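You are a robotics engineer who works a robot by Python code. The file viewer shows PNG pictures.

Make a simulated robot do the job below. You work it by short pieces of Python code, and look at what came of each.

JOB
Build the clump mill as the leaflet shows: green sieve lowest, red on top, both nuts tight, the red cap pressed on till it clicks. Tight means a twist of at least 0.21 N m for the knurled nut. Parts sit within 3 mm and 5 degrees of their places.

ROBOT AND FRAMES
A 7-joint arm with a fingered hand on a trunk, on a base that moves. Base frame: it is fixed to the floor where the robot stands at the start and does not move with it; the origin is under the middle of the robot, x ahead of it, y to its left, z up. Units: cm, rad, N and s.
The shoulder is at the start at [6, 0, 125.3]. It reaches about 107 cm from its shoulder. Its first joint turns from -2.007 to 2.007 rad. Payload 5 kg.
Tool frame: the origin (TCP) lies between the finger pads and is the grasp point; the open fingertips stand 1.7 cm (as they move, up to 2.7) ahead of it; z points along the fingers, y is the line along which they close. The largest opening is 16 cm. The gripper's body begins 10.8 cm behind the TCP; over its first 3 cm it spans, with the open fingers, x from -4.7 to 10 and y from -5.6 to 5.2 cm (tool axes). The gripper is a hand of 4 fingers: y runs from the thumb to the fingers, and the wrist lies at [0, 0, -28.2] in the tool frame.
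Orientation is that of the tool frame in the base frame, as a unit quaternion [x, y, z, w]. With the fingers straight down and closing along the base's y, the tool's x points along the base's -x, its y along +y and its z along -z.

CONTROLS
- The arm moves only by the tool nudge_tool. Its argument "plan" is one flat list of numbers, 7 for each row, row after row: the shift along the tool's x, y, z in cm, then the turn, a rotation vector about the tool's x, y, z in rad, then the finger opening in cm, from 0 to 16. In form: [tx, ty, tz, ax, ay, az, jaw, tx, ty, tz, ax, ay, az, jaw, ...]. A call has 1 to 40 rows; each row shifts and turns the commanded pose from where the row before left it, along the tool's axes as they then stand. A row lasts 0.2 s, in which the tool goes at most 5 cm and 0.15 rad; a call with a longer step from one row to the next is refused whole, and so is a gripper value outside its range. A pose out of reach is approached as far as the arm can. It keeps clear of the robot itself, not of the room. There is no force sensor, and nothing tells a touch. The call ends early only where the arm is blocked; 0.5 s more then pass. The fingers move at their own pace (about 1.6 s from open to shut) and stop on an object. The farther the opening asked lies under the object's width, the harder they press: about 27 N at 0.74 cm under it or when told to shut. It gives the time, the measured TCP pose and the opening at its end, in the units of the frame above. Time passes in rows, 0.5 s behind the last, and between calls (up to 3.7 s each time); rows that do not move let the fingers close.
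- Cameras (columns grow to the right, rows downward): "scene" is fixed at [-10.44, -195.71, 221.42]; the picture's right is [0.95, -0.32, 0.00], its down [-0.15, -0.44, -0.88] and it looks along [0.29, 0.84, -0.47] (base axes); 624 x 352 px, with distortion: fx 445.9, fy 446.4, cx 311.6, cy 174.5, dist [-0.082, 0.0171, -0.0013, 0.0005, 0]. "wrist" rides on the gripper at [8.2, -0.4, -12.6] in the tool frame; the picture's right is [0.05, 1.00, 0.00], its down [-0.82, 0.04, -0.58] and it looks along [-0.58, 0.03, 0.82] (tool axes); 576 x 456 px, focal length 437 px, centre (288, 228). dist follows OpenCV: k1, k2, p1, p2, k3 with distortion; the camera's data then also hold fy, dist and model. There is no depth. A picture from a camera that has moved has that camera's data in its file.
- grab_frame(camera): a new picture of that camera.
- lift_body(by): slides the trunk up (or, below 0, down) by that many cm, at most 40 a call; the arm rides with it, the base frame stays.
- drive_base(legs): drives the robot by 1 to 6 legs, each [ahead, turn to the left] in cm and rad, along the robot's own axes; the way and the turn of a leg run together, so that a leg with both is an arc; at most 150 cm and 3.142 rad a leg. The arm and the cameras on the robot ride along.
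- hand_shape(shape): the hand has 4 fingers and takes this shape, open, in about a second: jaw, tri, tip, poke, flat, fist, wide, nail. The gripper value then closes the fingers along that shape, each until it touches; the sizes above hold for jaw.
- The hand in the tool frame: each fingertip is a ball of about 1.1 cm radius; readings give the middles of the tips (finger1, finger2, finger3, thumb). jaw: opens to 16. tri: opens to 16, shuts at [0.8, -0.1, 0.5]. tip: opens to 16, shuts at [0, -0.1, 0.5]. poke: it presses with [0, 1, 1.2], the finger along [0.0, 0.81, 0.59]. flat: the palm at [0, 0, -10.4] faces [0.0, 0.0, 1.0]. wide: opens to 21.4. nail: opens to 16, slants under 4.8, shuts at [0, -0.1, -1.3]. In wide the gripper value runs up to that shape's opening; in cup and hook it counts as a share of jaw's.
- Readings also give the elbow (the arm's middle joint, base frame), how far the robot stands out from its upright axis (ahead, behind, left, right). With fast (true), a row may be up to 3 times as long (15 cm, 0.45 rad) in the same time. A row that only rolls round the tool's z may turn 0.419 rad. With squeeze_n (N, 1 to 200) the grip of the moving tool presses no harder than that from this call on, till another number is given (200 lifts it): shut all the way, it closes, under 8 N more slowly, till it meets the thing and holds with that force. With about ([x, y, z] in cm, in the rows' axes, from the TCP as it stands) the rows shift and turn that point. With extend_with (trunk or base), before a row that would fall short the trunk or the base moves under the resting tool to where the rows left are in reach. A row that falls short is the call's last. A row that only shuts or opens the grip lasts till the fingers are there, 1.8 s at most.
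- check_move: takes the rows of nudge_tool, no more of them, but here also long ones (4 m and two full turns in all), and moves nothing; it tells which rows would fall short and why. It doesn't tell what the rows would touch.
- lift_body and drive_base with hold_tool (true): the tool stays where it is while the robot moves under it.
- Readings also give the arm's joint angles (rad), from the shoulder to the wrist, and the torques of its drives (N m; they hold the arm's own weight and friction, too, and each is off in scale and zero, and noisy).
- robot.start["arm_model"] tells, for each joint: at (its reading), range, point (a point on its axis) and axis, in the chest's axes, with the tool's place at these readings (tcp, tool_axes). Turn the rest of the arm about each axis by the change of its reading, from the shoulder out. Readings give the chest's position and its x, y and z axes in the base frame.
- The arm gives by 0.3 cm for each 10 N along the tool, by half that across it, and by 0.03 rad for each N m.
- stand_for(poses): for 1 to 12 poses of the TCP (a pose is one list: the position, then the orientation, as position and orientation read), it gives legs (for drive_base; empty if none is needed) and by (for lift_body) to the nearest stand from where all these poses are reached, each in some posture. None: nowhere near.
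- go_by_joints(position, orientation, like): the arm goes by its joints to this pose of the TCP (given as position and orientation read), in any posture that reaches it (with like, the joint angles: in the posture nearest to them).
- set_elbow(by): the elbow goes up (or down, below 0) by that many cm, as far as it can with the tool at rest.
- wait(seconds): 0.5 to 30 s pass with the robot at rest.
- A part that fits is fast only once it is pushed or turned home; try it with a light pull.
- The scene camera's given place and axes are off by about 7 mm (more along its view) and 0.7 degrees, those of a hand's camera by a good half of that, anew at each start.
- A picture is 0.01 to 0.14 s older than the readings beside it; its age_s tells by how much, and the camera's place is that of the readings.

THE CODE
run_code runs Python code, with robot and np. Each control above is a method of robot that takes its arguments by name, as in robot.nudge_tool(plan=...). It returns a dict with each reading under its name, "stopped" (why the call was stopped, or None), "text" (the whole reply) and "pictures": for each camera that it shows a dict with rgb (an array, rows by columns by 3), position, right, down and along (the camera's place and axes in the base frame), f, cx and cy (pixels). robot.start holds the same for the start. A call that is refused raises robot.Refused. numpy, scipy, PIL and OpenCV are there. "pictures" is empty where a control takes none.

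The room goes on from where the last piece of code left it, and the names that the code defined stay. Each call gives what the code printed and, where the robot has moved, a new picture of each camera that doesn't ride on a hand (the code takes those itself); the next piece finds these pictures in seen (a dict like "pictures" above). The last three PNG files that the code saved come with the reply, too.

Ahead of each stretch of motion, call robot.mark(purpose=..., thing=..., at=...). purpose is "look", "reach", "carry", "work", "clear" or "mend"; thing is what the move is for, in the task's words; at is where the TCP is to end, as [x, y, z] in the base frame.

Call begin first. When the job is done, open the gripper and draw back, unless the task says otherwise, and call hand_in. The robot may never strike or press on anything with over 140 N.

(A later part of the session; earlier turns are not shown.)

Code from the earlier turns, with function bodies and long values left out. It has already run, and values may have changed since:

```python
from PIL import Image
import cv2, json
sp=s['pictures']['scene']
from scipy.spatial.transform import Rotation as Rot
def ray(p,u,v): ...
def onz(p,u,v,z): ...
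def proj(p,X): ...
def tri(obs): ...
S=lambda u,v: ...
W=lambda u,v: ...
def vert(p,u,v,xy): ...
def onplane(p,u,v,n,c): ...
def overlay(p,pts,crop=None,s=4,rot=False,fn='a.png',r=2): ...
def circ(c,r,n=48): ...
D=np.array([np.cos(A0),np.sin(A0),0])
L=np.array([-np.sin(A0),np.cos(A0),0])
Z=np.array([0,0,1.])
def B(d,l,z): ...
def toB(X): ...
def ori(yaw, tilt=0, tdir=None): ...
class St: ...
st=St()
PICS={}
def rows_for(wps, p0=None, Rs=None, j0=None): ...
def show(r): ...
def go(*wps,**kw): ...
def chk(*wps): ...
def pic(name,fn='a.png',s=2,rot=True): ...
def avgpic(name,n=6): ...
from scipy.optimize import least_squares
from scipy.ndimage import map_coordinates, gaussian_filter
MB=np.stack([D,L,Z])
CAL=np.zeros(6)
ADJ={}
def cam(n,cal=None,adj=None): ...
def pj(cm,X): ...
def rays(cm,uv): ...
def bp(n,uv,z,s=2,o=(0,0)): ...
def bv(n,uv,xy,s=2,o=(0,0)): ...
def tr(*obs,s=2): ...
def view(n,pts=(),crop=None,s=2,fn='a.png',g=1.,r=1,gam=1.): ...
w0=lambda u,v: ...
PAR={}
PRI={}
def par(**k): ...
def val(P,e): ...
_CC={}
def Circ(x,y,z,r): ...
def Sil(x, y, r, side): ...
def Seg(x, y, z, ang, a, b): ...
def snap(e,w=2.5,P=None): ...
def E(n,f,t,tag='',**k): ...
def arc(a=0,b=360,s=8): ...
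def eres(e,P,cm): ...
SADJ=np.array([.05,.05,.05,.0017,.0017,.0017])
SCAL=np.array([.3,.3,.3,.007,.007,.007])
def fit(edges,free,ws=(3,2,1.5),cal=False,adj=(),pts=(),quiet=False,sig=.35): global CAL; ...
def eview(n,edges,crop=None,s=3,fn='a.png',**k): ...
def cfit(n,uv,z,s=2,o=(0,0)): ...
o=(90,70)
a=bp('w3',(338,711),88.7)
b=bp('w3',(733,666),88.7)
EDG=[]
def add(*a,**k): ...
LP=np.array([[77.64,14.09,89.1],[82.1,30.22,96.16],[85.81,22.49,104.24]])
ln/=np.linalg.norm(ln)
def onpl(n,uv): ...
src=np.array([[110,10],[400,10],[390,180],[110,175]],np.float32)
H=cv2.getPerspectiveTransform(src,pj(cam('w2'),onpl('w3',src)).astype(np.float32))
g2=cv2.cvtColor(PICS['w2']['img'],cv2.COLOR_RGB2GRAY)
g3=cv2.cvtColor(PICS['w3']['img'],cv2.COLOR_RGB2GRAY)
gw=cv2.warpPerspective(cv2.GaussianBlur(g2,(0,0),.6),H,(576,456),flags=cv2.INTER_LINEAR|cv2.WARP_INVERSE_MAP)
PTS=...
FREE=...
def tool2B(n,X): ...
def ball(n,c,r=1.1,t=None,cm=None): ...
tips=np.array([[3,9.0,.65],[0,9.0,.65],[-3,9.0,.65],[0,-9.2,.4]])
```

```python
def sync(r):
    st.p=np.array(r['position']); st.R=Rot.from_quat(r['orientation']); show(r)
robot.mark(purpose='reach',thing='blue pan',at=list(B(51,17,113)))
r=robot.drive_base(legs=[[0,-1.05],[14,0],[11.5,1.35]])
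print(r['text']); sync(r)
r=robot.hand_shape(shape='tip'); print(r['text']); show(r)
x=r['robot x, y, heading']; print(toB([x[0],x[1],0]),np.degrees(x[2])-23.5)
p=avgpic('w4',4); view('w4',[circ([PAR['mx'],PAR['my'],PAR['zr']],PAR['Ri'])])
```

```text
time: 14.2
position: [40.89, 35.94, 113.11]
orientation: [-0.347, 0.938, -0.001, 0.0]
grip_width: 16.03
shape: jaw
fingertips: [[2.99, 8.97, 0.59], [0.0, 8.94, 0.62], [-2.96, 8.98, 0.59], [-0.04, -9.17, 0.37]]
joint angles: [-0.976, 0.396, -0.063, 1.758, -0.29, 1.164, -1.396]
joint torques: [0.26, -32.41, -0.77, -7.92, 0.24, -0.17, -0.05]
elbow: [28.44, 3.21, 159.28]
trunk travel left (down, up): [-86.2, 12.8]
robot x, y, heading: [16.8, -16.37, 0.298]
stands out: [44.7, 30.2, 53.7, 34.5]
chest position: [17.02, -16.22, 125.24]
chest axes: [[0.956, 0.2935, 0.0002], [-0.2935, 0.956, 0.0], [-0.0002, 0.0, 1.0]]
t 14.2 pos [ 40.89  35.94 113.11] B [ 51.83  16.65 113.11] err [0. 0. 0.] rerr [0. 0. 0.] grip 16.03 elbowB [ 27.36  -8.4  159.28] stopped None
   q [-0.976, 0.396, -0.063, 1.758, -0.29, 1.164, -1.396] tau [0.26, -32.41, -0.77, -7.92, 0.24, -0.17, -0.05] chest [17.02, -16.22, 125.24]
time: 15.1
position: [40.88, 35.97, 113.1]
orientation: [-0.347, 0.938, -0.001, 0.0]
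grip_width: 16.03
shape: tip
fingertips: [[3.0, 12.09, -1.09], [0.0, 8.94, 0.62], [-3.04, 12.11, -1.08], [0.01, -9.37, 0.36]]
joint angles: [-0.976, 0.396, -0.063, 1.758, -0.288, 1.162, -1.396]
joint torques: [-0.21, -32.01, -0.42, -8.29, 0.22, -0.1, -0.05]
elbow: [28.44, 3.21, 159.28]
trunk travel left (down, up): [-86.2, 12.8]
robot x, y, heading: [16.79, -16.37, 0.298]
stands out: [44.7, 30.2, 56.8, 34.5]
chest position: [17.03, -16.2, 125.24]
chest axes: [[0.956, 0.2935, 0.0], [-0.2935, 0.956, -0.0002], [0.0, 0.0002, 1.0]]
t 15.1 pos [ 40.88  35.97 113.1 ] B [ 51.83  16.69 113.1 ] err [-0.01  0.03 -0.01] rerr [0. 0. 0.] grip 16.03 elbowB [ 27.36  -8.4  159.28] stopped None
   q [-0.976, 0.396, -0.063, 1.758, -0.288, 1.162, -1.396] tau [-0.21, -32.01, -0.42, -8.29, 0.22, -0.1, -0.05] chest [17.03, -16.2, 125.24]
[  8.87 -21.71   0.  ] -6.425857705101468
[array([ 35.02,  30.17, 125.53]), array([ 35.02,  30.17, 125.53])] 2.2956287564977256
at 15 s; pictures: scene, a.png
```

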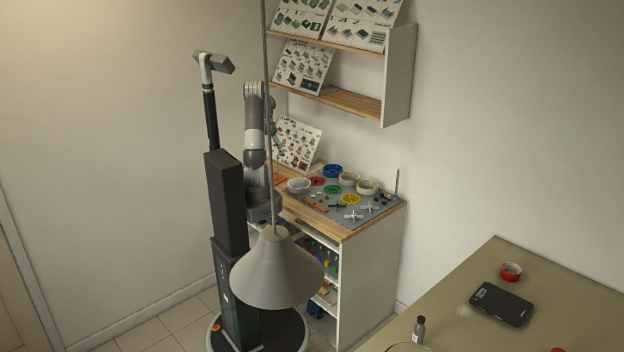

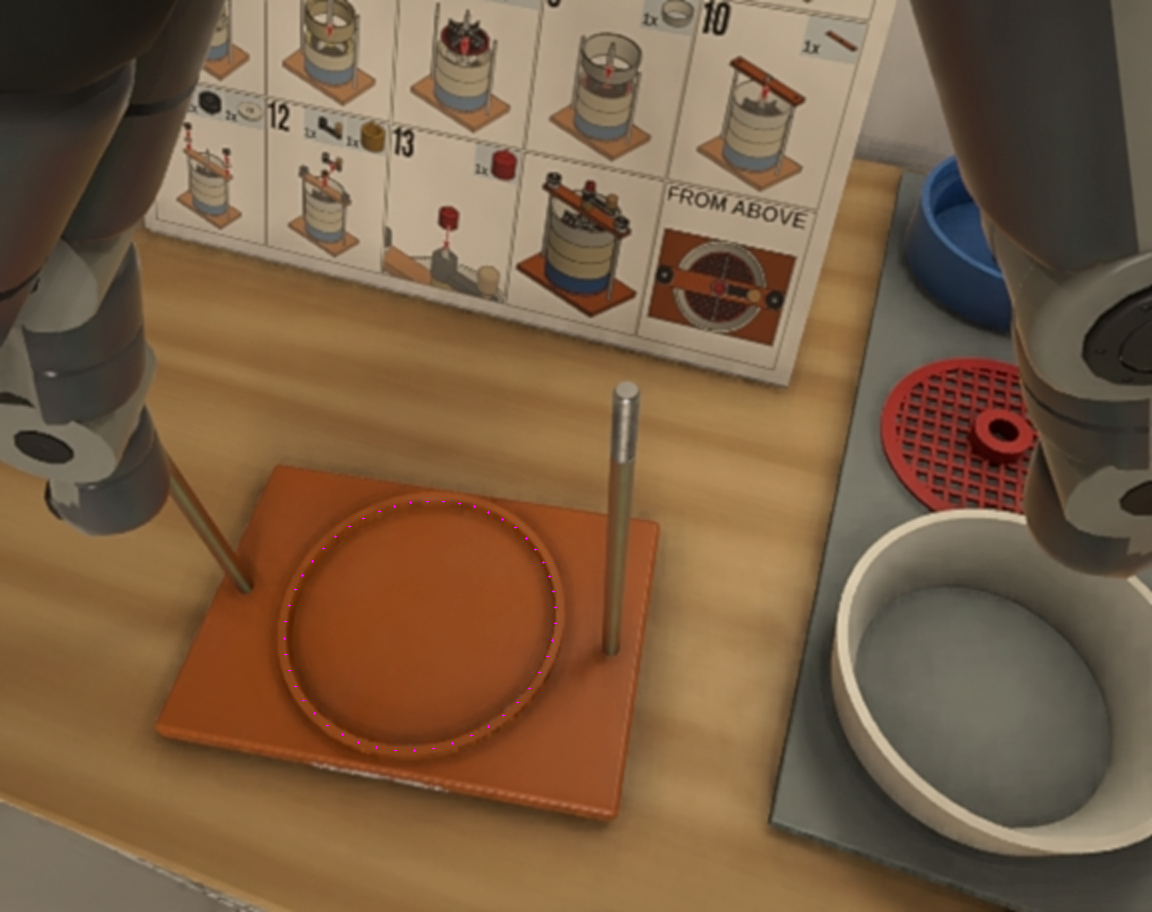

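```python
KB=(.7,0,-.7)
par(hf=(.5,.1),Hr=4.25,Hb=4.2,Hk=2.6,Rk=1.12,rk=.76,zm=88.1,Hh=1.5)
EDG=[e for e in EDG if e['tag'] not in('r1bot','r2bot','bbot','btop','sock','g','y','r')]
for n,x,y in(('r1','r1x','r1y'),('r2','r2x','r2y')): add('w1',Circ(x,y,'zm+hf','Rr'),arc(120,240),n+'bot')
add('w1',Circ('bx','by','zm+Hb','Rr'),arc(-80,50),'btop',key=KB); add('w1',Circ('bx','by','zm+hf','Rr'),arc(150,250),'bbot',key=KB)
add('w3',Circ('bx','by','zm+Hb','Rr'),arc(-10,50,5),'btop',key=KB); add('w3',Circ('bx','by','zm+hf','Rr'),arc(100,160,5),'bbot',key=KB)
for n in('w1','w3'): add(n,Circ('bx','by','zm+Hk','Rk'),arc(120,240,15) if n=='w1' else arc(80,200,15),'sock',key=(-.5,-.5,-.6))
KG=(.7,-.7,0);KY=(-.4,-.4,.8);KR=(-.7,.7,0)
add('w1',Circ('gx','gy','zm+ts','Rs'),arc(-90,90),'g',key=KG); add('w1',Circ('yx','yy','zm+ts','Rs'),arc(-100,80),'y',key=KY)
add('w1',Circ('gx','gy','zm','Rs'),arc(110,250),'g',key=KG); add('w1',Circ('yx','yy','zm','Rs'),arc(100,240),'y',key=KY)
add('w1',Circ('rx','ry','zm+ts','Rs'),arc(-70,30),'r',key=KR); add('w1',Circ('rx','ry','zm','Rs'),arc(-150,-80),'r',key=KR)
add('w3',Circ('rx','ry','zm+ts','Rs'),arc(-20,50),'r',key=KR);add('w3',Circ('rx','ry','zm','Rs'),arc(70,130),'r',key=KR)
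add('w4',Circ('rx','ry','zm+ts','Rs'),arc(-20,60),'r',key=KR);add('w4',Circ('rx','ry','zm','Rs'),arc(80,150),'r',key=KR)
add('w4',Circ('rx','ry','zm+Hh','rh'),arc(0,340,20),'hole')
add('w4',Circ('mx','my','zr','Ri'),arc(-40,100),'ri',key=(.8,.5,.2))
RX=lambda s:(f'mx+{s}*hs*np.cos(np.radians(ma))',f'my+{s}*hs*np.sin(np.radians(ma))')
for sd in(1,-1): add('w4',Sil(*RX(1),'rrod',sd),np.arange(90,106,1.),'rod'); add('w4',Sil(*RX(-1),'rrod',sd),np.arange(89.5,96,.7),'rod')
add('w4',Circ(*RX(1),'zrod','rrod'),arc(-40,80,20),'rodtop')
for s in(1,-1): add('w4',Seg('mx','my','zp','ma',('-pl',f'{s}*pw'),('pl',f'{s}*pw')),np.linspace(.05,.95,20),'pl')
FREE+=' hf ts'
fit(EDG,FREE,ws=(3,2,1.5),cal=True,adj=['w0','w1','w2','w3','w4'],pts=PTS)
eview('w4',EDG,None,2,'a.png');eview('w1',EDG,(80,70,450,290),3,'b.png')
im=Image.fromarray(PICS['s2']['rgb']); im.crop((250,60,430,250)).resize((1080,1140),Image.BICUBIC).save('c.png')
```

```text
zm=88.625(0.21) Rr=6.403(0.02) Hr=4.079(0.05) Rs=5.795(0.02) Rh=1.429(0.01) rh=0.691(0.00) Hh=1.266(0.02) bx=90.437(0.23) by=2.328(0.19) Hb=3.807(0.05) Rk=1.156(0.03) Hk=2.379(0.05) r1x=90.611(0.22) r1y=-12.156(0.20) r2x=90.761(0.22) r2y=-26.628(0.22) gx=76.143(0.19) gy=-12.301(0.19) yx=76.294(0.19) yy=-26.785(0.20) rx=75.996(0.19) ry=2.172(0.18) mx=57.223(0.16) my=25.998(0.17) ma=-80.706(0.10) Ro=6.446(0.02) Ri=6.028(0.03) zr=89.384(0.23) zp=88.677(0.22) hs=8.636(0.02) rrod=0.385(0.00) zrod=106.809(0.21) pl=10.009(0.03) pw=6.975(0.02) ax=56.449(0.16) ay=-17.762(0.17) aa=-89.407(0.12) rah=0.438(0.01) rac=0.760(0.01) ta=0.668(0.09) lx0=83.740(0.57) ly0=42.448(0.30) lz0=99.244(0.48) lx1=83.719(0.41) ly1=34.506(0.20) lz1=99.420(0.40) lx2=83.848(0.33) ly2=26.206(0.19) lz2=99.509(0.38) lx3=83.871(0.31) ly3=18.022(0.20) lz3=99.648(0.38) lx4=79.565(0.40) ly4=42.515(0.26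) lz4=91.951(0.51) lx5=80.023(0.34) ly5=34.424(0.20) lz5=93.257(0.46) lx6=79.704(0.30) ly6=26.150(0.18) lz6=92.354(0.44) lx7=79.461(0.27) ly7=18.182(0.19) lz7=92.110(0.44) px0=64.464(0.23) py0=-28.318(0.20) pz0=90.067(0.32) px1=63.598(0.23) py1=-41.570(0.24) pz1=90.336(0.31) px2=86.190(0.42) py2=-38.036(0.27) pz2=89.594(0.40) px3=91.722(0.51) py3=-37.431(0.27) pz3=90.268(0.42) hf=0.461(0.04) ts=0.255(0.03)
CAL [ 0.03  0.4  -0.41] [ 0.07 -0.08  0.62] sd [0.16 0.19 0.17] [0.08 0.08 0.08]
w1/r1top:21/21,0.11 w1/r2top:21/21,0.16 w1/hole:18/18,0.12 w1/hole:18/18,0.24 w1/hole:18/18,0.13 w3/hole:18/18,0.10 w1/hub:18/18,0.11 w1/hub:12/12,0.19 w3/hub:11/11,0.17 w3/ro:18/18,0.19 w3/ri:18/18,0.13 w3/rod:16/16,0.11 w3/rod:16/16,0.11 w3/rodtop:7/7,0.21 w1/ah:12/12,0.04 w3/pl:20/20,0.15 w3/pl:10/10,0.23 w3/rod:16/16,0.16 w3/rod:16/16,0.11 w3/rodtop:7/7,0.34 w1/ah:12/12,0.10 w3/pl:20/20,0.22 w3/pl:10/10,0.21 w1/ac:18/18,0.15 w0/ah:12/12,0.19 w1/r1bot:16/16,0.06 w1/r2bot:16/16,0.05 w1/btop:17/17,0.11 w1/bbot:13/13,0.22 w3/btop:12/13,0.13 w3/bbot:13/13,0.11 w1/sock:9/9,0.11 w3/sock:9/9,0.05 w1/g:23/23,0.05 w1/y:23/23,0.09 w1/g:18/18,0.05 w1/y:18/18,0.08 w1/r:13/13,0.06 w1/r:9/9,0.04 w3/r:9/9,0.02 w3/r:8/8,0.11 w4/r:9/11,0.03 w4/r:9/9,0.11 w4/hole:18/18,0.09 w4/ri:18/18,0.20 w4/rod:16/16,0.22 w4/rod:9/10,0.18 w4/rod:16/16,0.11 w4/rod:9/10,0.25 w4/rodtop:7/7,0.26 w4/pl:19/20,0.13 w4/pl:18/20,0.19
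at 15 s; pictures: a.png, b.png, c.png
```

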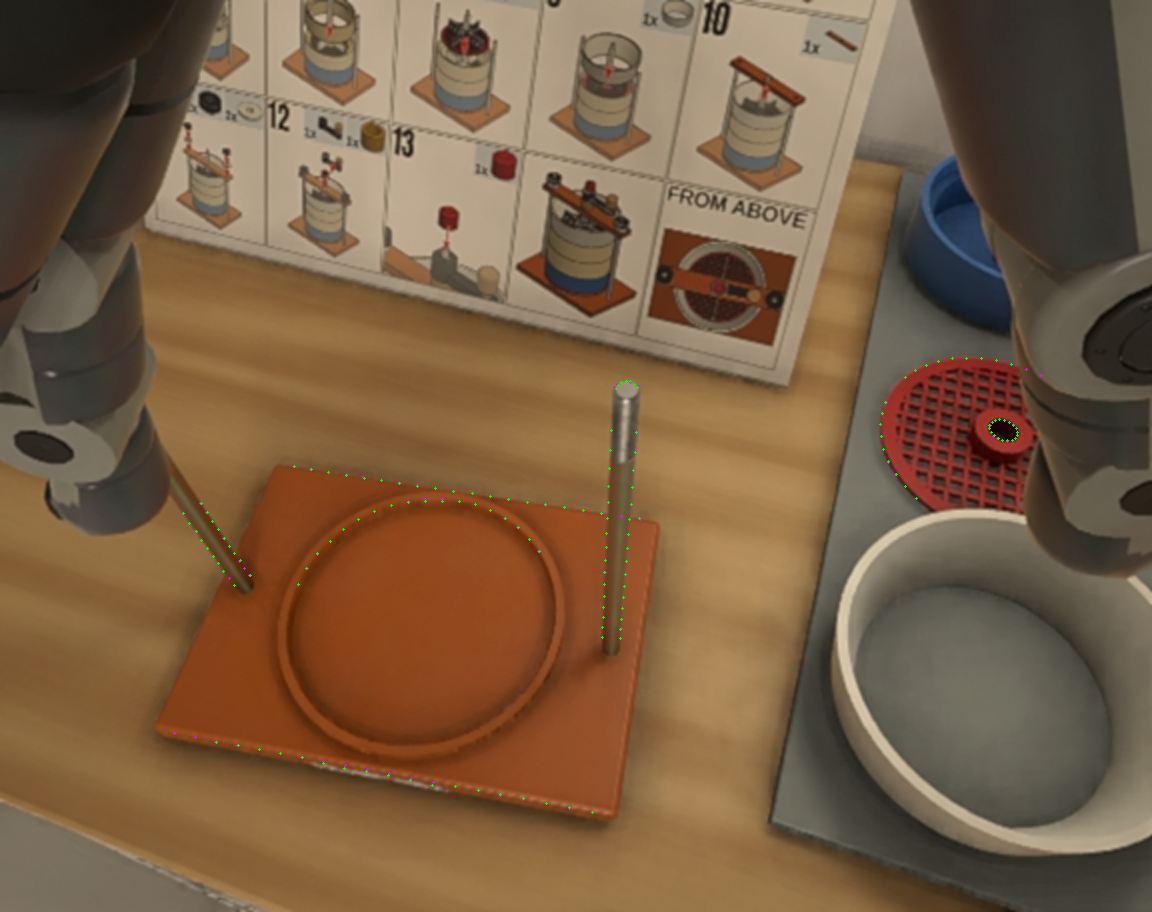

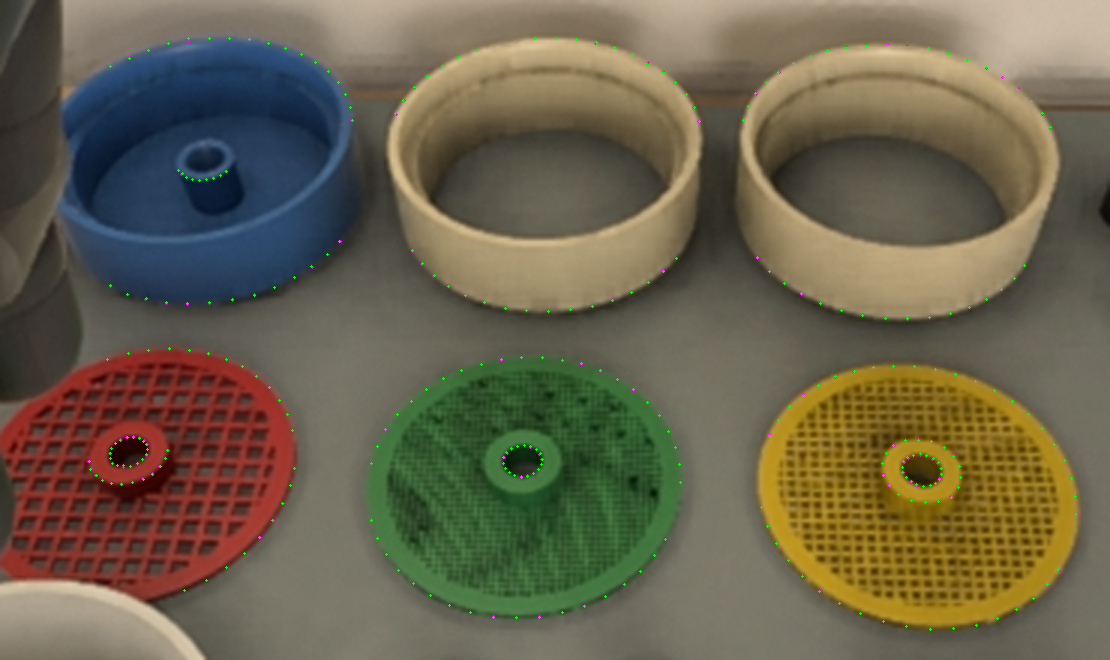

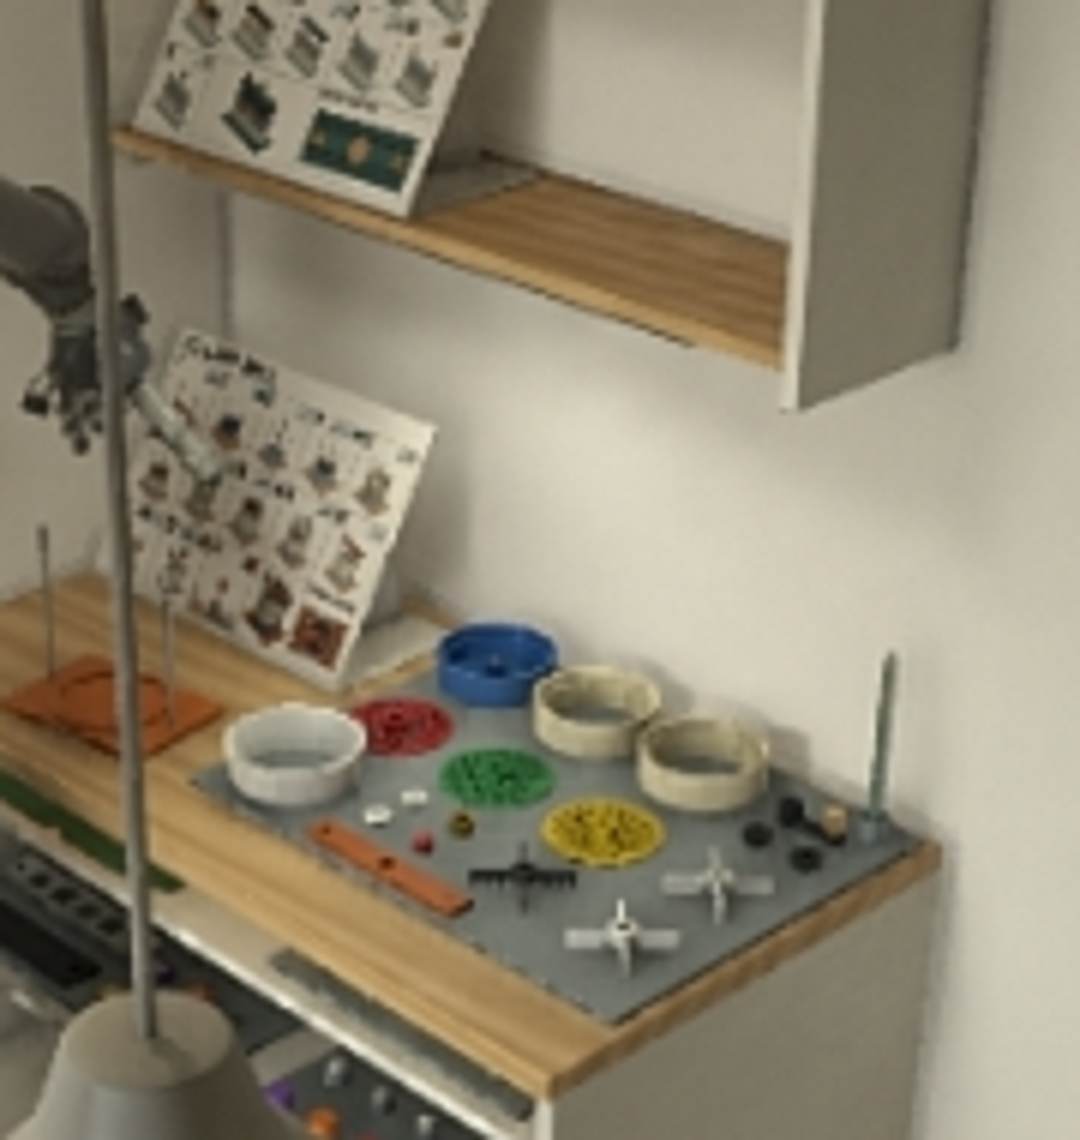

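```python
P_=PAR; rodR=np.array([val(PAR,e) for e in RX(1)]); rodL=np.array([val(PAR,e) for e in RX(-1)])
c6=lambda u,v:(250+(u+.5)/6-.5,60+(v+.5)/6-.5)
kn=[((*rodL,P_['zrod']),c6(42,526)),((*rodL,P_['zp']),c6(52,678)),((*rodR,P_['zp']),c6(170,724)),((P_['gx'],P_['gy'],88.8),c6(497,778)),((P_['yx'],P_['yy'],88.8),c6(603,831)),((P_['r2x'],P_['r2y'],92.7),c6(703,742)),((P_['bx'],P_['by'],92.4),c6(497,645)),((P_['ax'],P_['ay'],89.2),c6(388,863)),((P_['px1'],P_['py1'],P_['pz1']),c6(622,928)),((P_['px2'],P_['py2'],P_['pz2']),c6(758,829))]
def scam(x):
    q=dict(sp); R=Rot.from_rotvec(x[3:]); q['position']=sp['position']+x[:3]
    for k in('right','down','along'): q[k]=R.apply(sp[k])
    return q
o=least_squares(lambda x:np.r_[((proj(scam(x),np.array([k[0] for k in kn])@MB)-np.array([k[1] for k in kn]))/.3).ravel(),x[:3]/.7,x[3:]/.012],np.zeros(6)); SC=scam(o.x); print(o.x[:3],np.degrees(o.x[3:]),np.abs(o.fun[:-6]).mean()*.3)
print('bench corners',toB(onz(SC,*c6(548,1080),88)),toB(onz(SC,*c6(942,846),88)))
for dw in(99,101,103):
    X=toB(onplane(SC,*c6(957,347),D,dw)); Y=toB(onplane(SC,*c6(800,409),L,X[1])); print('wall',dw,X,Y,'board',toB(onplane(SC,*c6(780,368),D,Y[0]+1)),toB(onplane(SC,*c6(118,152),D,Y[0]+1)))
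X=onz(SC,*c6(872,838),88.5); print('shaft',toB(X),toB(vert(SC,*c6(892,652),X[:2])))
print('leaflet',toB(onz(SC,*c6(337,688),88)),toB(onplane(SC,*c6(437,428),L,13.5)))
view('w0',[],(150,0,230,80),12,'a.png',gam=.8)
print(cfit('w0',[(312,128),(345,111),(380,125),(350,141)],91,4,(100,0)),bp('w0',(360,196),88.5,4,(100,0)))
```

```text
[ 0.29 -0.35  0.53] [-0.12  0.32  0.28] 0.2516002403276687
bench corners [ 44.57 -50.78  88.  ] [ 98.98 -50.17  88.  ]
wall 99 [ 99.   -45.95 137.54] [ 77.47 -45.95 137.58] board [ 78.47 -42.73 140.03] [ 78.47  48.64 138.49]
wall 101 [101.   -44.56 136.64] [ 79.24 -44.56 136.68] board [ 80.24 -41.31 139.16] [ 80.24  51.04 137.6 ]
wall 103 [103.   -43.16 135.73] [ 81.01 -43.16 135.77] board [ 82.01 -39.9  138.29] [ 82.01  53.43 136.71]
shaft [ 94.52 -45.15  88.5 ] [ 94.61 -45.27 108.58]
leaflet [77.62 13.21 88.  ] [ 92.27  13.5  113.54]
[ 94.64 -44.86   1.25] [ 93.69 -44.73  88.5 ]
at 15 s; pictures: a.png
```

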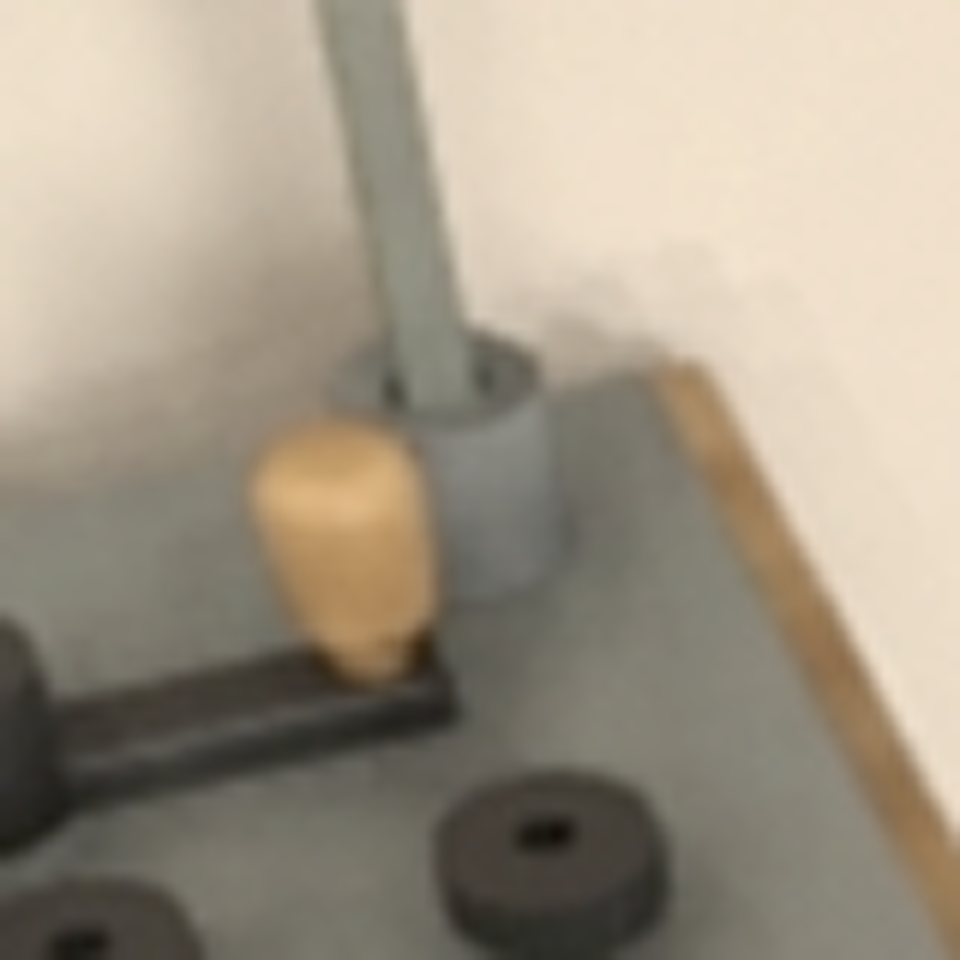

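```python
PIN=np.array([0,0,.5])
def Ps(X,yaw,tilt,pin=None,tdir=None,**k):
    R=ori(23.5+yaw,tilt,None if tdir is None else tdir+23.5); return dict(p=B(*X)-R.apply(PIN if pin is None else pin),R=R,**k)
def seg(a,b,r,n=8): return [(*(np.array(a)+(np.array(b)-a)*t),r) for t in np.linspace(0,1,n)]
def handpts(jaw,shape='tip'):
    P=[];h=jaw/2
    fin=lambda x:seg([x,4.6,-10],[x,max(h+2.4,4.6+h*.6),-4],1.35)+seg([x,max(h+2.4,4.6+h*.6),-4],[x,h+1.05,.62],1.15)
    P+=fin(0)
    for x in(3,-3): P+= seg([x,4.8,-10],[x,12.1,-1.09],1.2,12) if shape=='tip' else fin(x)
    P+=seg([0,-4.3,-10],[0,-max(h+2.6,4.6+h*.6),-4],1.5)+seg([0,-max(h+2.6,4.6+h*.6),-4],[0,-h-1.25,.37],1.3)
    for x in np.linspace(-4,4,7):
        for y in np.linspace(-4.7,4.7,8):
            for z in(-11.4,-13.5,-15.7): P.append((x,y,z,1.))
    P+=seg([7.5,-2,-13.5],[7.5,2,-13.5],2.6,3)+seg([0,0,-19],[0,0,-24],4.6,4)+[(0,0,-28.2,6.5)]
    return np.array(P)
OBS={'rodR':('v',*rodR,106.9,.4),'rodL':('v',*rodL,106.9,.4),'shaft0':('v',94.6,-45,108.7,.6),'hopper':('v',62,2,93.2,7.2),'ring1':('v',90.6,-12.2,92.8,6.45),'ring2':('v',90.8,-26.6,92.8,6.45)}
def dists(X,r):
    o={}
    for k,b in OBS.items():
        h=np.hypot(X[:,0]-b[1],X[:,1]-b[2])-b[4]; v=X[:,2]-b[3]; o[k]=np.where((h<0)&(v<0),np.maximum(h,v),np.hypot(np.maximum(h,0),np.maximum(v,0)))-r
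    o['wall']=99-X[:,0]-r; o['mat']=X[:,2]-88.5-r
    o['shelf']=np.hypot(np.maximum(77-X[:,0],0),np.maximum(136-X[:,2],0))-r
    u=np.array([14.7,0,25.5]);n=np.linalg.norm(u);u/=n;Y=X-[77.4,13.2,88];s=np.clip(Y@u,0,n);l=np.clip(Y[:,1],0,40);o['leaflet']=np.linalg.norm(Y-np.outer(s,u)-np.outer(l,[0,1,0]),axis=1)-r-.3
    return {k:v.min() for k,v in o.items()}
def clear(*wps,shape='tip',held=None,lim=3.):
    rows,path=rows_for(wps); best={}; x=st.r['robot x, y, heading']; sh=toB([x[0]+6*np.cos(x[2]),x[1]+6*np.sin(x[2]),st.r['chest position'][2]]); mr=0
    for i,((p,R),row) in enumerate(zip(path,rows)):
        H=handpts(row[6],shape)
        X=toB(p+R.apply(H[:,:3])); r=H[:,3]; w=X[-1]; d=np.linalg.norm(w-sh); mr=max(mr,d); u=(w-sh)/d; up=Z-u*u[2]; el=(w+sh)/2+up/np.linalg.norm(up)*np.sqrt(max(0,39.2**2-d*d/4))
        A=np.array(seg(el,w,5.5,12)); dd=dists(np.r_[X,A[:,:3]],np.r_[r,A[:,3]])
        if held is not None: dd.update({'held-'+k:v for k,v in dists(toB(p+R.apply(held[:,:3])),held[:,3]).items()})
        for k,v in dd.items():
            if k not in best or v<best[k][0]: best[k]=(round(float(v),1),i)
    print(len(rows),'rows, reach',round(mr,1),{k:v for k,v in best.items() if v[0]<lim},robot.check_move(plan=[float(x) for x in rows[:40].ravel()])['text'].split('fingertips')[0])
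bx,by=PAR['bx'],PAR['by']
W1=[Ps((66,0,111),40,12,jaw=10),Ps((82,-1,101),56,24,jaw=7),Ps((bx-1.5,by-1.5,98),60,26,jaw=7,v=3)]
clear(*W1); clear(*W1,Ps((bx,by,94.5),60,26,jaw=3.8),Ps((bx,by,90.6),60,26))
```

```text
13 rows, reach 68.9 {'shelf': (1.3, 8)} every row is in reach

15 rows, reach 71.2 {'mat': (0.8, 14), 'shelf': (1.3, 8), 'leaflet': (1.6, 14)} every row is in reach
at 15 s; pictures: scene
```

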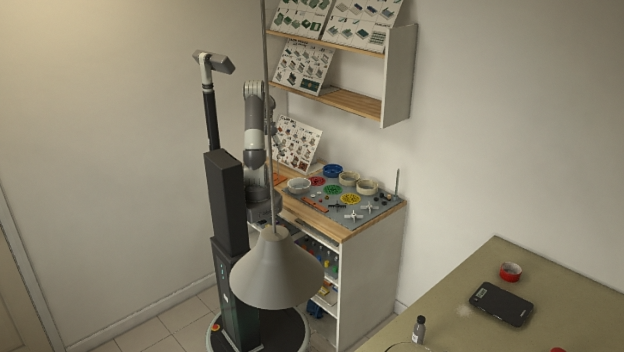

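```python
W1=[Ps((63,0,109),40,12,jaw=10),Ps((79,-2,99.5),56,24,jaw=7),Ps((bx-1,by-1,97),60,26,jaw=7,v=3)]
clear(*W1)
robot.mark(purpose='reach',thing='blue pan',at=list(W1[-1]['p']))
r=go(*W1); print(r['fingertips'])
def C3(x,y,z,r,n=40): return circ([val(PAR,x),val(PAR,y),val(PAR,z)],val(PAR,r),n)
p=avgpic('w5',4); view('w5',[C3('bx','by','zm+Hb','Rr'),C3('bx','by','zm+Hk','Rk',16)],gam=.8)
```

```text
14 rows, reach 69.5 {} every row is in reach

t 18.4 pos [81.41 36.53 97.19] B [89.22  1.04 97.19] err [-0.06 -0.13 -0.26] rerr [-0.31 -0.04  0.25] grip 7.03 elbowB [ 50.33 -20.39 141.35] stopped None
   q [-0.12, 1.045, 0.323, 1.166, -0.089, 0.784, -2.77] tau [0.2, -46.54, 4.27, -8.17, 0.77, -0.2, -0.01] chest [17.03, -16.23, 125.26]
[[2.93, 12.48, -1.44], [0.0, 4.62, 0.57], [-2.97, 12.3, -1.26], [-0.01, -4.82, 0.4]]
[array([ 80.44,  23.77, 105.13]), array([ 80.44,  23.77, 105.13])] 8.899366471734893
at 18 s; pictures: scene, a.png
```

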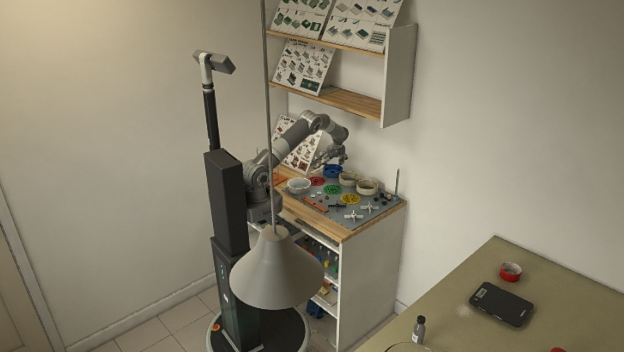

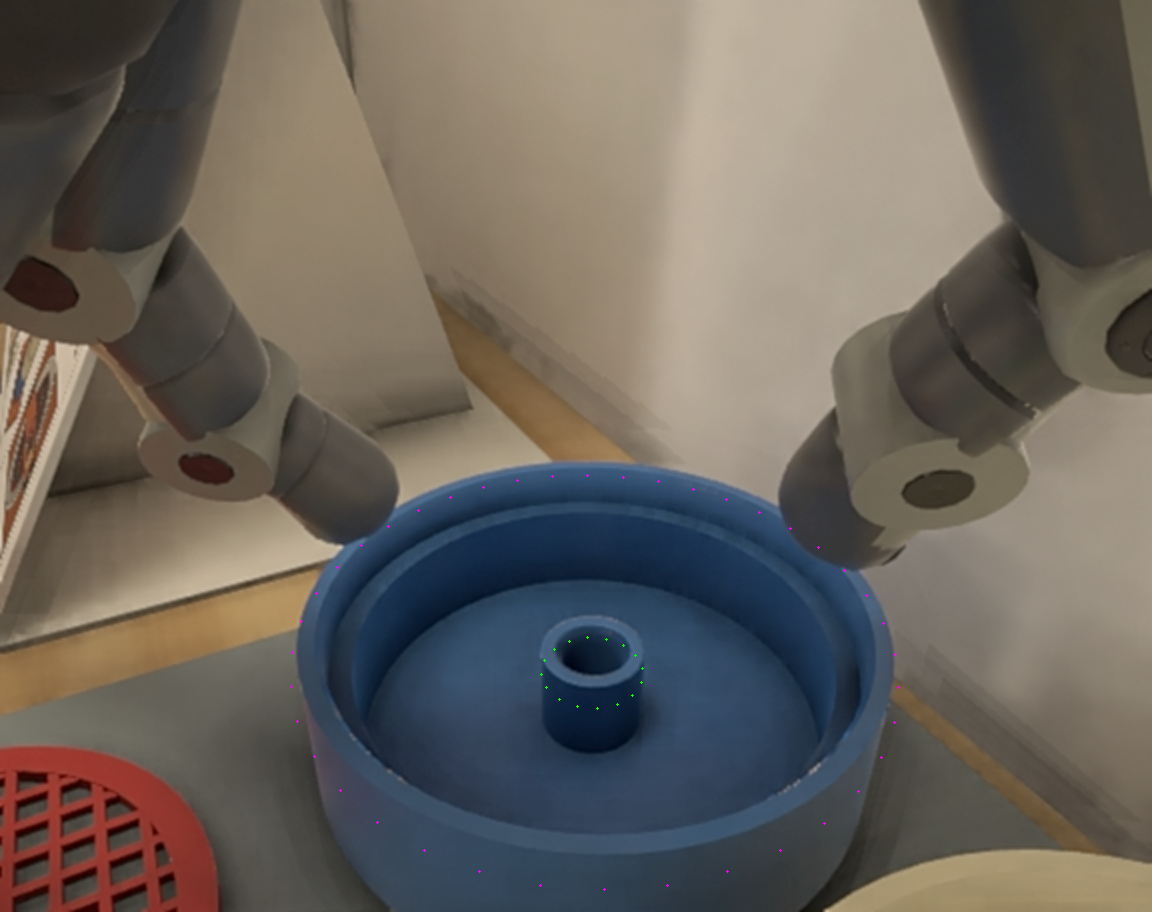

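```python
print(cfit('w5',[(297,650),(590,463),(894,660),(600,853),(400,803),(800,805)],92.4),cfit('w5',[(541,650),(592,616),(643,650),(592,687)],91.1))
for z in (92,92.4,92.8): print(z,cfit('w5',[(297,650),(590,463),(894,660),(600,853),(400,803),(800,805)],z))
par(bx=91.2,by=2.6,zm=88.4,Hb=4.0,Hk=2.6,Rr=6.45,Rq=6.0,rk=.8,hq=(.9,.3),Rn=5.45,hfl=(.4,.3))
def manual(n,f,uv,tag='',s=2,o=(0,0),T=None,**k):
    # hand-picked edge points for a first rough fit
    e=E(n,f,[],tag,**k); uv=(np.array(uv,float)+.5)/s-.5+o; cm=cam(n); T=arc(0,359,1) if T is None else T
    u=pj(cm,f(PAR,T,cm[0])); du=pj(cm,f(PAR,T+1e-3,cm[0]))-u; i=np.linalg.norm(u[None]-uv[:,None],axis=2).argmin(1); du=du[i]/np.linalg.norm(du[i],axis=1)[:,None]
    e.update(t=T[i],tt=T[i],uv=uv,nn=np.stack([-du[:,1],du[:,0]],1)); return e
M=[manual('w5',Circ('bx','by','zm+Hb','Rr'),[(297,650),(590,463),(894,660),(600,853),(400,803),(800,805),(450,483),(730,483)],wt=1),manual('w5',Circ('bx','by','zm+Hk','Rk'),[(541,650),(592,616),(643,650),(592,687)]),manual('w5',Circ('rx','ry','zm+ts','Rs'),[(40,746),(140,775),(195,830),(217,890)])]
ALLP=['w0','w1','w2','w3','w4','w5']
fit(EDG+M,FREE,ws=(0,),cal=True,adj=ALLP,pts=PTS,quiet=True,sig=1.)
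add('w5',Circ('bx','by','zm+Hb','Rr'),np.r_[arc(25,95,5),arc(-50,5,5),arc(120,140,5)],'btop',key=KB)
add('w5',Circ('bx','by','zm+Hb','Rq'),arc(190,290,5),'bq',key=(.5,.6,.6))
add('w5',Circ('bx','by','zm+Hk','Rk'),arc(180,300,15),'sock',key=(-.5,-.5,-.6)); add('w5',Circ('bx','by','zm+Hk','rk'),arc(180,300,15),'sockin',key=(.5,.5,.6))
add('w5',Circ('bx','by','zm+hfl','Rk'),arc(180,300,15),'sockbot',key=(.5,.5,.6))
add('w5',Circ('rx','ry','zm+ts','Rs'),arc(0,65,5),'r',key=KR)
add('w5',Circ('r1x','r1y','zm+Hr','Rr'),arc(65,100,4),'r1top',key=(-.7,-.6,-.2))
FREE+=' Rq rk hfl'
fit(EDG,FREE,ws=(3,2,1.5),cal=True,adj=ALLP,pts=PTS)
eview('w5',EDG,None,2,'a.png',gam=.8)
def camT():
    n='w1'; C,Rc=cam(n,None,np.zeros(6)); p=PICS[n]; Rt=MB@p['Rt'].as_matrix(); return Rt.T@(C-toB(p['tcp'])),Rt.T@Rc
def tx(uv,x,s=2):
    cm=camT(); d=rays(cm,(np.array(uv,float)+.5)/s-.5); return cm[0]+d*((x-cm[0][0])/d[:,0])[:,None]
print(camT()[0])
print('finger 7',tx([(42,283),(206,468)],1.2),'thumb 7',tx([(1165,335),(938,489)],1.4))
print('finger 16',tx([(44,447)],1.2),'thumb 16',tx([(1135,335),(1150,497)],1.4))
```

```text
[90.79  2.94  6.48] [90.73  2.86  1.2 ]
92 [91.04  3.37  6.68]
92.4 [90.79  2.94  6.48]
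92.8 [90.55  2.5   6.27]
zm=88.830(0.18) Rr=6.396(0.01) Hr=4.055(0.04) Rs=5.785(0.01) Rh=1.427(0.01) rh=0.690(0.00) Hh=1.268(0.02) bx=90.311(0.09) by=2.650(0.10) Hb=3.779(0.03) Rk=1.181(0.01) Hk=2.395(0.03) r1x=90.482(0.09) r1y=-11.821(0.11) r2x=90.642(0.10) r2y=-26.279(0.13) gx=76.015(0.09) gy=-11.988(0.10) yx=76.177(0.10) yy=-26.450(0.12) rx=75.855(0.08) ry=2.468(0.09) mx=57.071(0.08) my=26.230(0.09) ma=-80.598(0.08) Ro=6.438(0.02) Ri=6.023(0.03) zr=89.573(0.19) zp=88.869(0.18) hs=8.626(0.02) rrod=0.385(0.00) zrod=106.982(0.18) pl=9.996(0.02) pw=6.968(0.02) ax=56.358(0.10) ay=-17.467(0.10) aa=-89.338(0.10) rah=0.438(0.01) rac=0.759(0.01) ta=0.657(0.09) lx0=83.449(0.55) ly0=42.675(0.27) lz0=99.472(0.43) lx1=83.517(0.39) ly1=34.779(0.14) lz1=99.599(0.35) lx2=83.703(0.32) ly2=26.492(0.10) lz2=99.661(0.33) lx3=83.763(0.29) ly3=18.305(0.09) lz3=99.789(0.32) lx4=79.340(0.38) ly4=42.754(0.24) lz4=92.158(0.46) lx5=79.839(0.32) ly5=34.690(0.14) lz5=93.436(0.40) lx6=79.564(0.28) ly6=26.425(0.10) lz6=92.509(0.38) lx7=79.353(0.26) ly7=18.455(0.09) lz7=92.250(0.38) px0=64.377(0.18) py0=-28.001(0.14) pz0=90.254(0.30) px1=63.526(0.19) py1=-41.233(0.18) pz1=90.523(0.28) px2=86.085(0.40) py2=-37.674(0.20) pz2=89.771(0.38) px3=91.607(0.48) py3=-37.063(0.21) pz3=90.451(0.40) hf=0.442(0.03) ts=0.257(0.03) Rq=5.954(0.02) rk=0.797(0.02) hfl=0.349(0.04)
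CAL [-0.21  0.37 -0.58] [ 0.03 -0.15  0.55] sd [0.1  0.14 0.13] [0.06 0.07 0.07]
w1/r1top:21/21,0.13 w1/r2top:21/21,0.15 w1/hole:18/18,0.12 w1/hole:18/18,0.24 w1/hole:18/18,0.13 w3/hole:18/18,0.10 w1/hub:18/18,0.11 w1/hub:12/12,0.18 w3/hub:11/11,0.16 w3/ro:18/18,0.18 w3/ri:18/18,0.13 w3/rod:16/16,0.13 w3/rod:16/16,0.14 w3/rodtop:7/7,0.24 w1/ah:12/12,0.03 w3/pl:20/20,0.16 w3/pl:10/10,0.30 w3/rod:16/16,0.15 w3/rod:16/16,0.11 w3/rodtop:7/7,0.35 w1/ah:12/12,0.10 w3/pl:20/20,0.21 w3/pl:10/10,0.22 w1/ac:18/18,0.14 w0/ah:12/12,0.19 w1/r1bot:16/16,0.06 w1/r2bot:16/16,0.06 w1/btop:17/17,0.10 w1/bbot:13/13,0.19 w3/btop:12/13,0.14 w3/bbot:13/13,0.13 w1/sock:9/9,0.18 w3/sock:9/9,0.08 w1/g:23/23,0.06 w1/y:23/23,0.11 w1/g:18/18,0.06 w1/y:18/18,0.08 w1/r:13/13,0.06 w1/r:9/9,0.03 w3/r:9/9,0.04 w3/r:8/8,0.11 w4/r:9/11,0.04 w4/r:9/9,0.11 w4/hole:18/18,0.10 w4/ri:18/18,0.20 w4/rod:16/16,0.21 w4/rod:10/10,0.18 w4/rod:16/16,0.16 w4/rod:9/10,0.25 w4/rodtop:7/7,0.24 w4/pl:19/20,0.13 w4/pl:18/20,0.17 w5/btop:26/32,0.13 w5/bq:21/21,0.17 w5/sock:9/9,0.08 w5/sockin:9/9,0.20 w5/sockbot:9/9,0.06 w5/r:14/14,0.05 w5/r1top:8/9,0.08
[  8.94  -0.26 -12.76]
finger 7 [[ 1.2   6.77 -5.15]
 [ 1.2   6.13 -1.12]] thumb 7 [[ 1.4  -6.96 -5.  ]
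 [ 1.4  -5.41 -1.53]]
finger 16 [[ 1.2   8.58 -1.56]] thumb 16 [[ 1.4  -6.61 -4.99]
 [ 1.4  -8.61 -1.5 ]]
at 18 s; pictures: a.png
```

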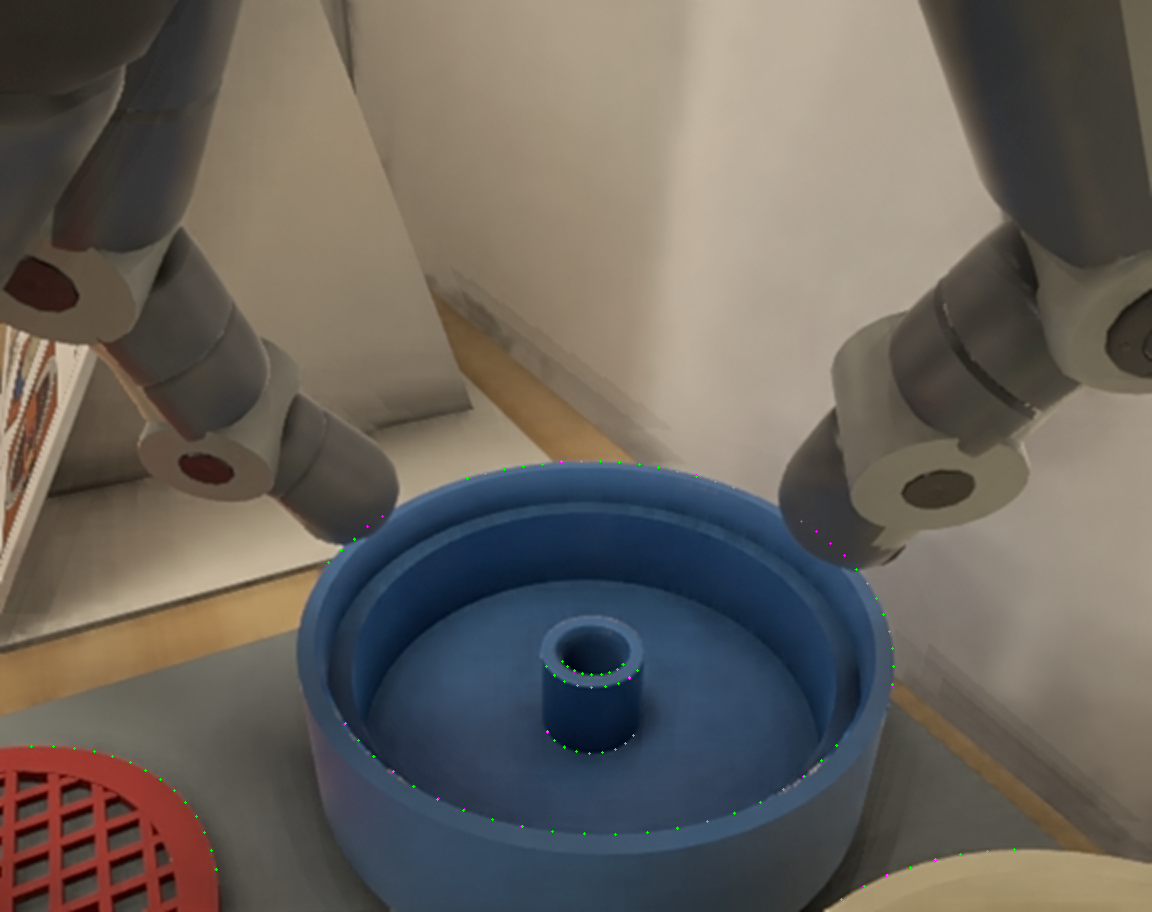

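```python
np.set_printoptions(precision=3)
for n in ['w1','w2','w3','w4','w5']:
    p=PICS[n]; Rt=MB@p['Rt'].as_matrix(); print(n,Rt.T@(p['C']-toB(p['tcp'])),np.degrees(Rot.from_matrix(Rt.T@p['Rc']).as_rotvec()),'adj',ADJ[n][:3],np.degrees(ADJ[n][3:]))
np.set_printoptions(precision=2)
def resync(): st.p=np.array(st.r['position']); st.R=Rot.from_quat(st.r['orientation'])
resync()
bx,by=PAR['bx'],PAR['by']
w=Ps((bx,by,92.6),60,26,jaw=3.1,v=1.2)
robot.mark(purpose='reach',thing='blue pan',at=list(Ps((bx,by,90.7),60,26)['p']))
r=go(w); print(r['fingertips'])
p=avgpic('w6',4)
def tipsB(n): return tool2B(n,np.array(st.r['fingertips']))
view('w6',[C3('bx','by','zm+Hb','Rr'),C3('bx','by','zm+Hk','Rk',16),np.concatenate([ball('w6',c) for c in tipsB('w6')[[1,3]]])],gam=.8)
```

```text
w1 [  8.295  -0.443 -12.506] [ 27.21  -28.415 -89.709] adj [-0.021 -0.059  0.054] [0.049 0.003 0.012]
w2 [  8.21   -0.509 -12.612] [ 27.071 -28.676 -89.664] adj [0.011 0.    0.011] [0.009 0.035 0.02 ]
w3 [  8.12   -0.554 -12.666] [ 27.104 -28.638 -89.594] adj [ 0.004  0.047 -0.012] [ 0.098 -0.015 -0.005]
w4 [  8.232  -0.613 -12.423] [ 26.923 -28.507 -89.698] adj [ 0.006 -0.049 -0.058] [ 0.053 -0.026 -0.   ]
w5 [  8.083  -0.435 -12.7  ] [ 27.043 -28.438 -89.568] adj [-0.012  0.047  0.007] [-0.177 -0.013  0.02 ]
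t 19.6 pos [81.69 38.26 93.08] B [90.17  2.51 93.08] err [-0.05  0.04  0.03] rerr [ 0.04 -0.07 -0.42] grip 3.6 elbowB [ 51.33 -19.8  137.96] stopped None
   q [-0.147, 1.141, 0.323, 1.094, -0.089, 0.744, -2.749] tau [0.31, -48.59, 4.26, -7.96, 0.75, -0.39, 0.02] chest [17.04, -16.21, 125.26]
[[3.0, 12.34, -1.29], [-0.01, 2.74, 0.6], [-3.04, 12.12, -1.12], [0.04, -3.0, 0.35]]
[array([ 80.65,  25.43, 100.79]), array([ 80.65,  25.43, 100.79])] 0.9293232720110461
at 20 s; pictures: scene, a.png
```

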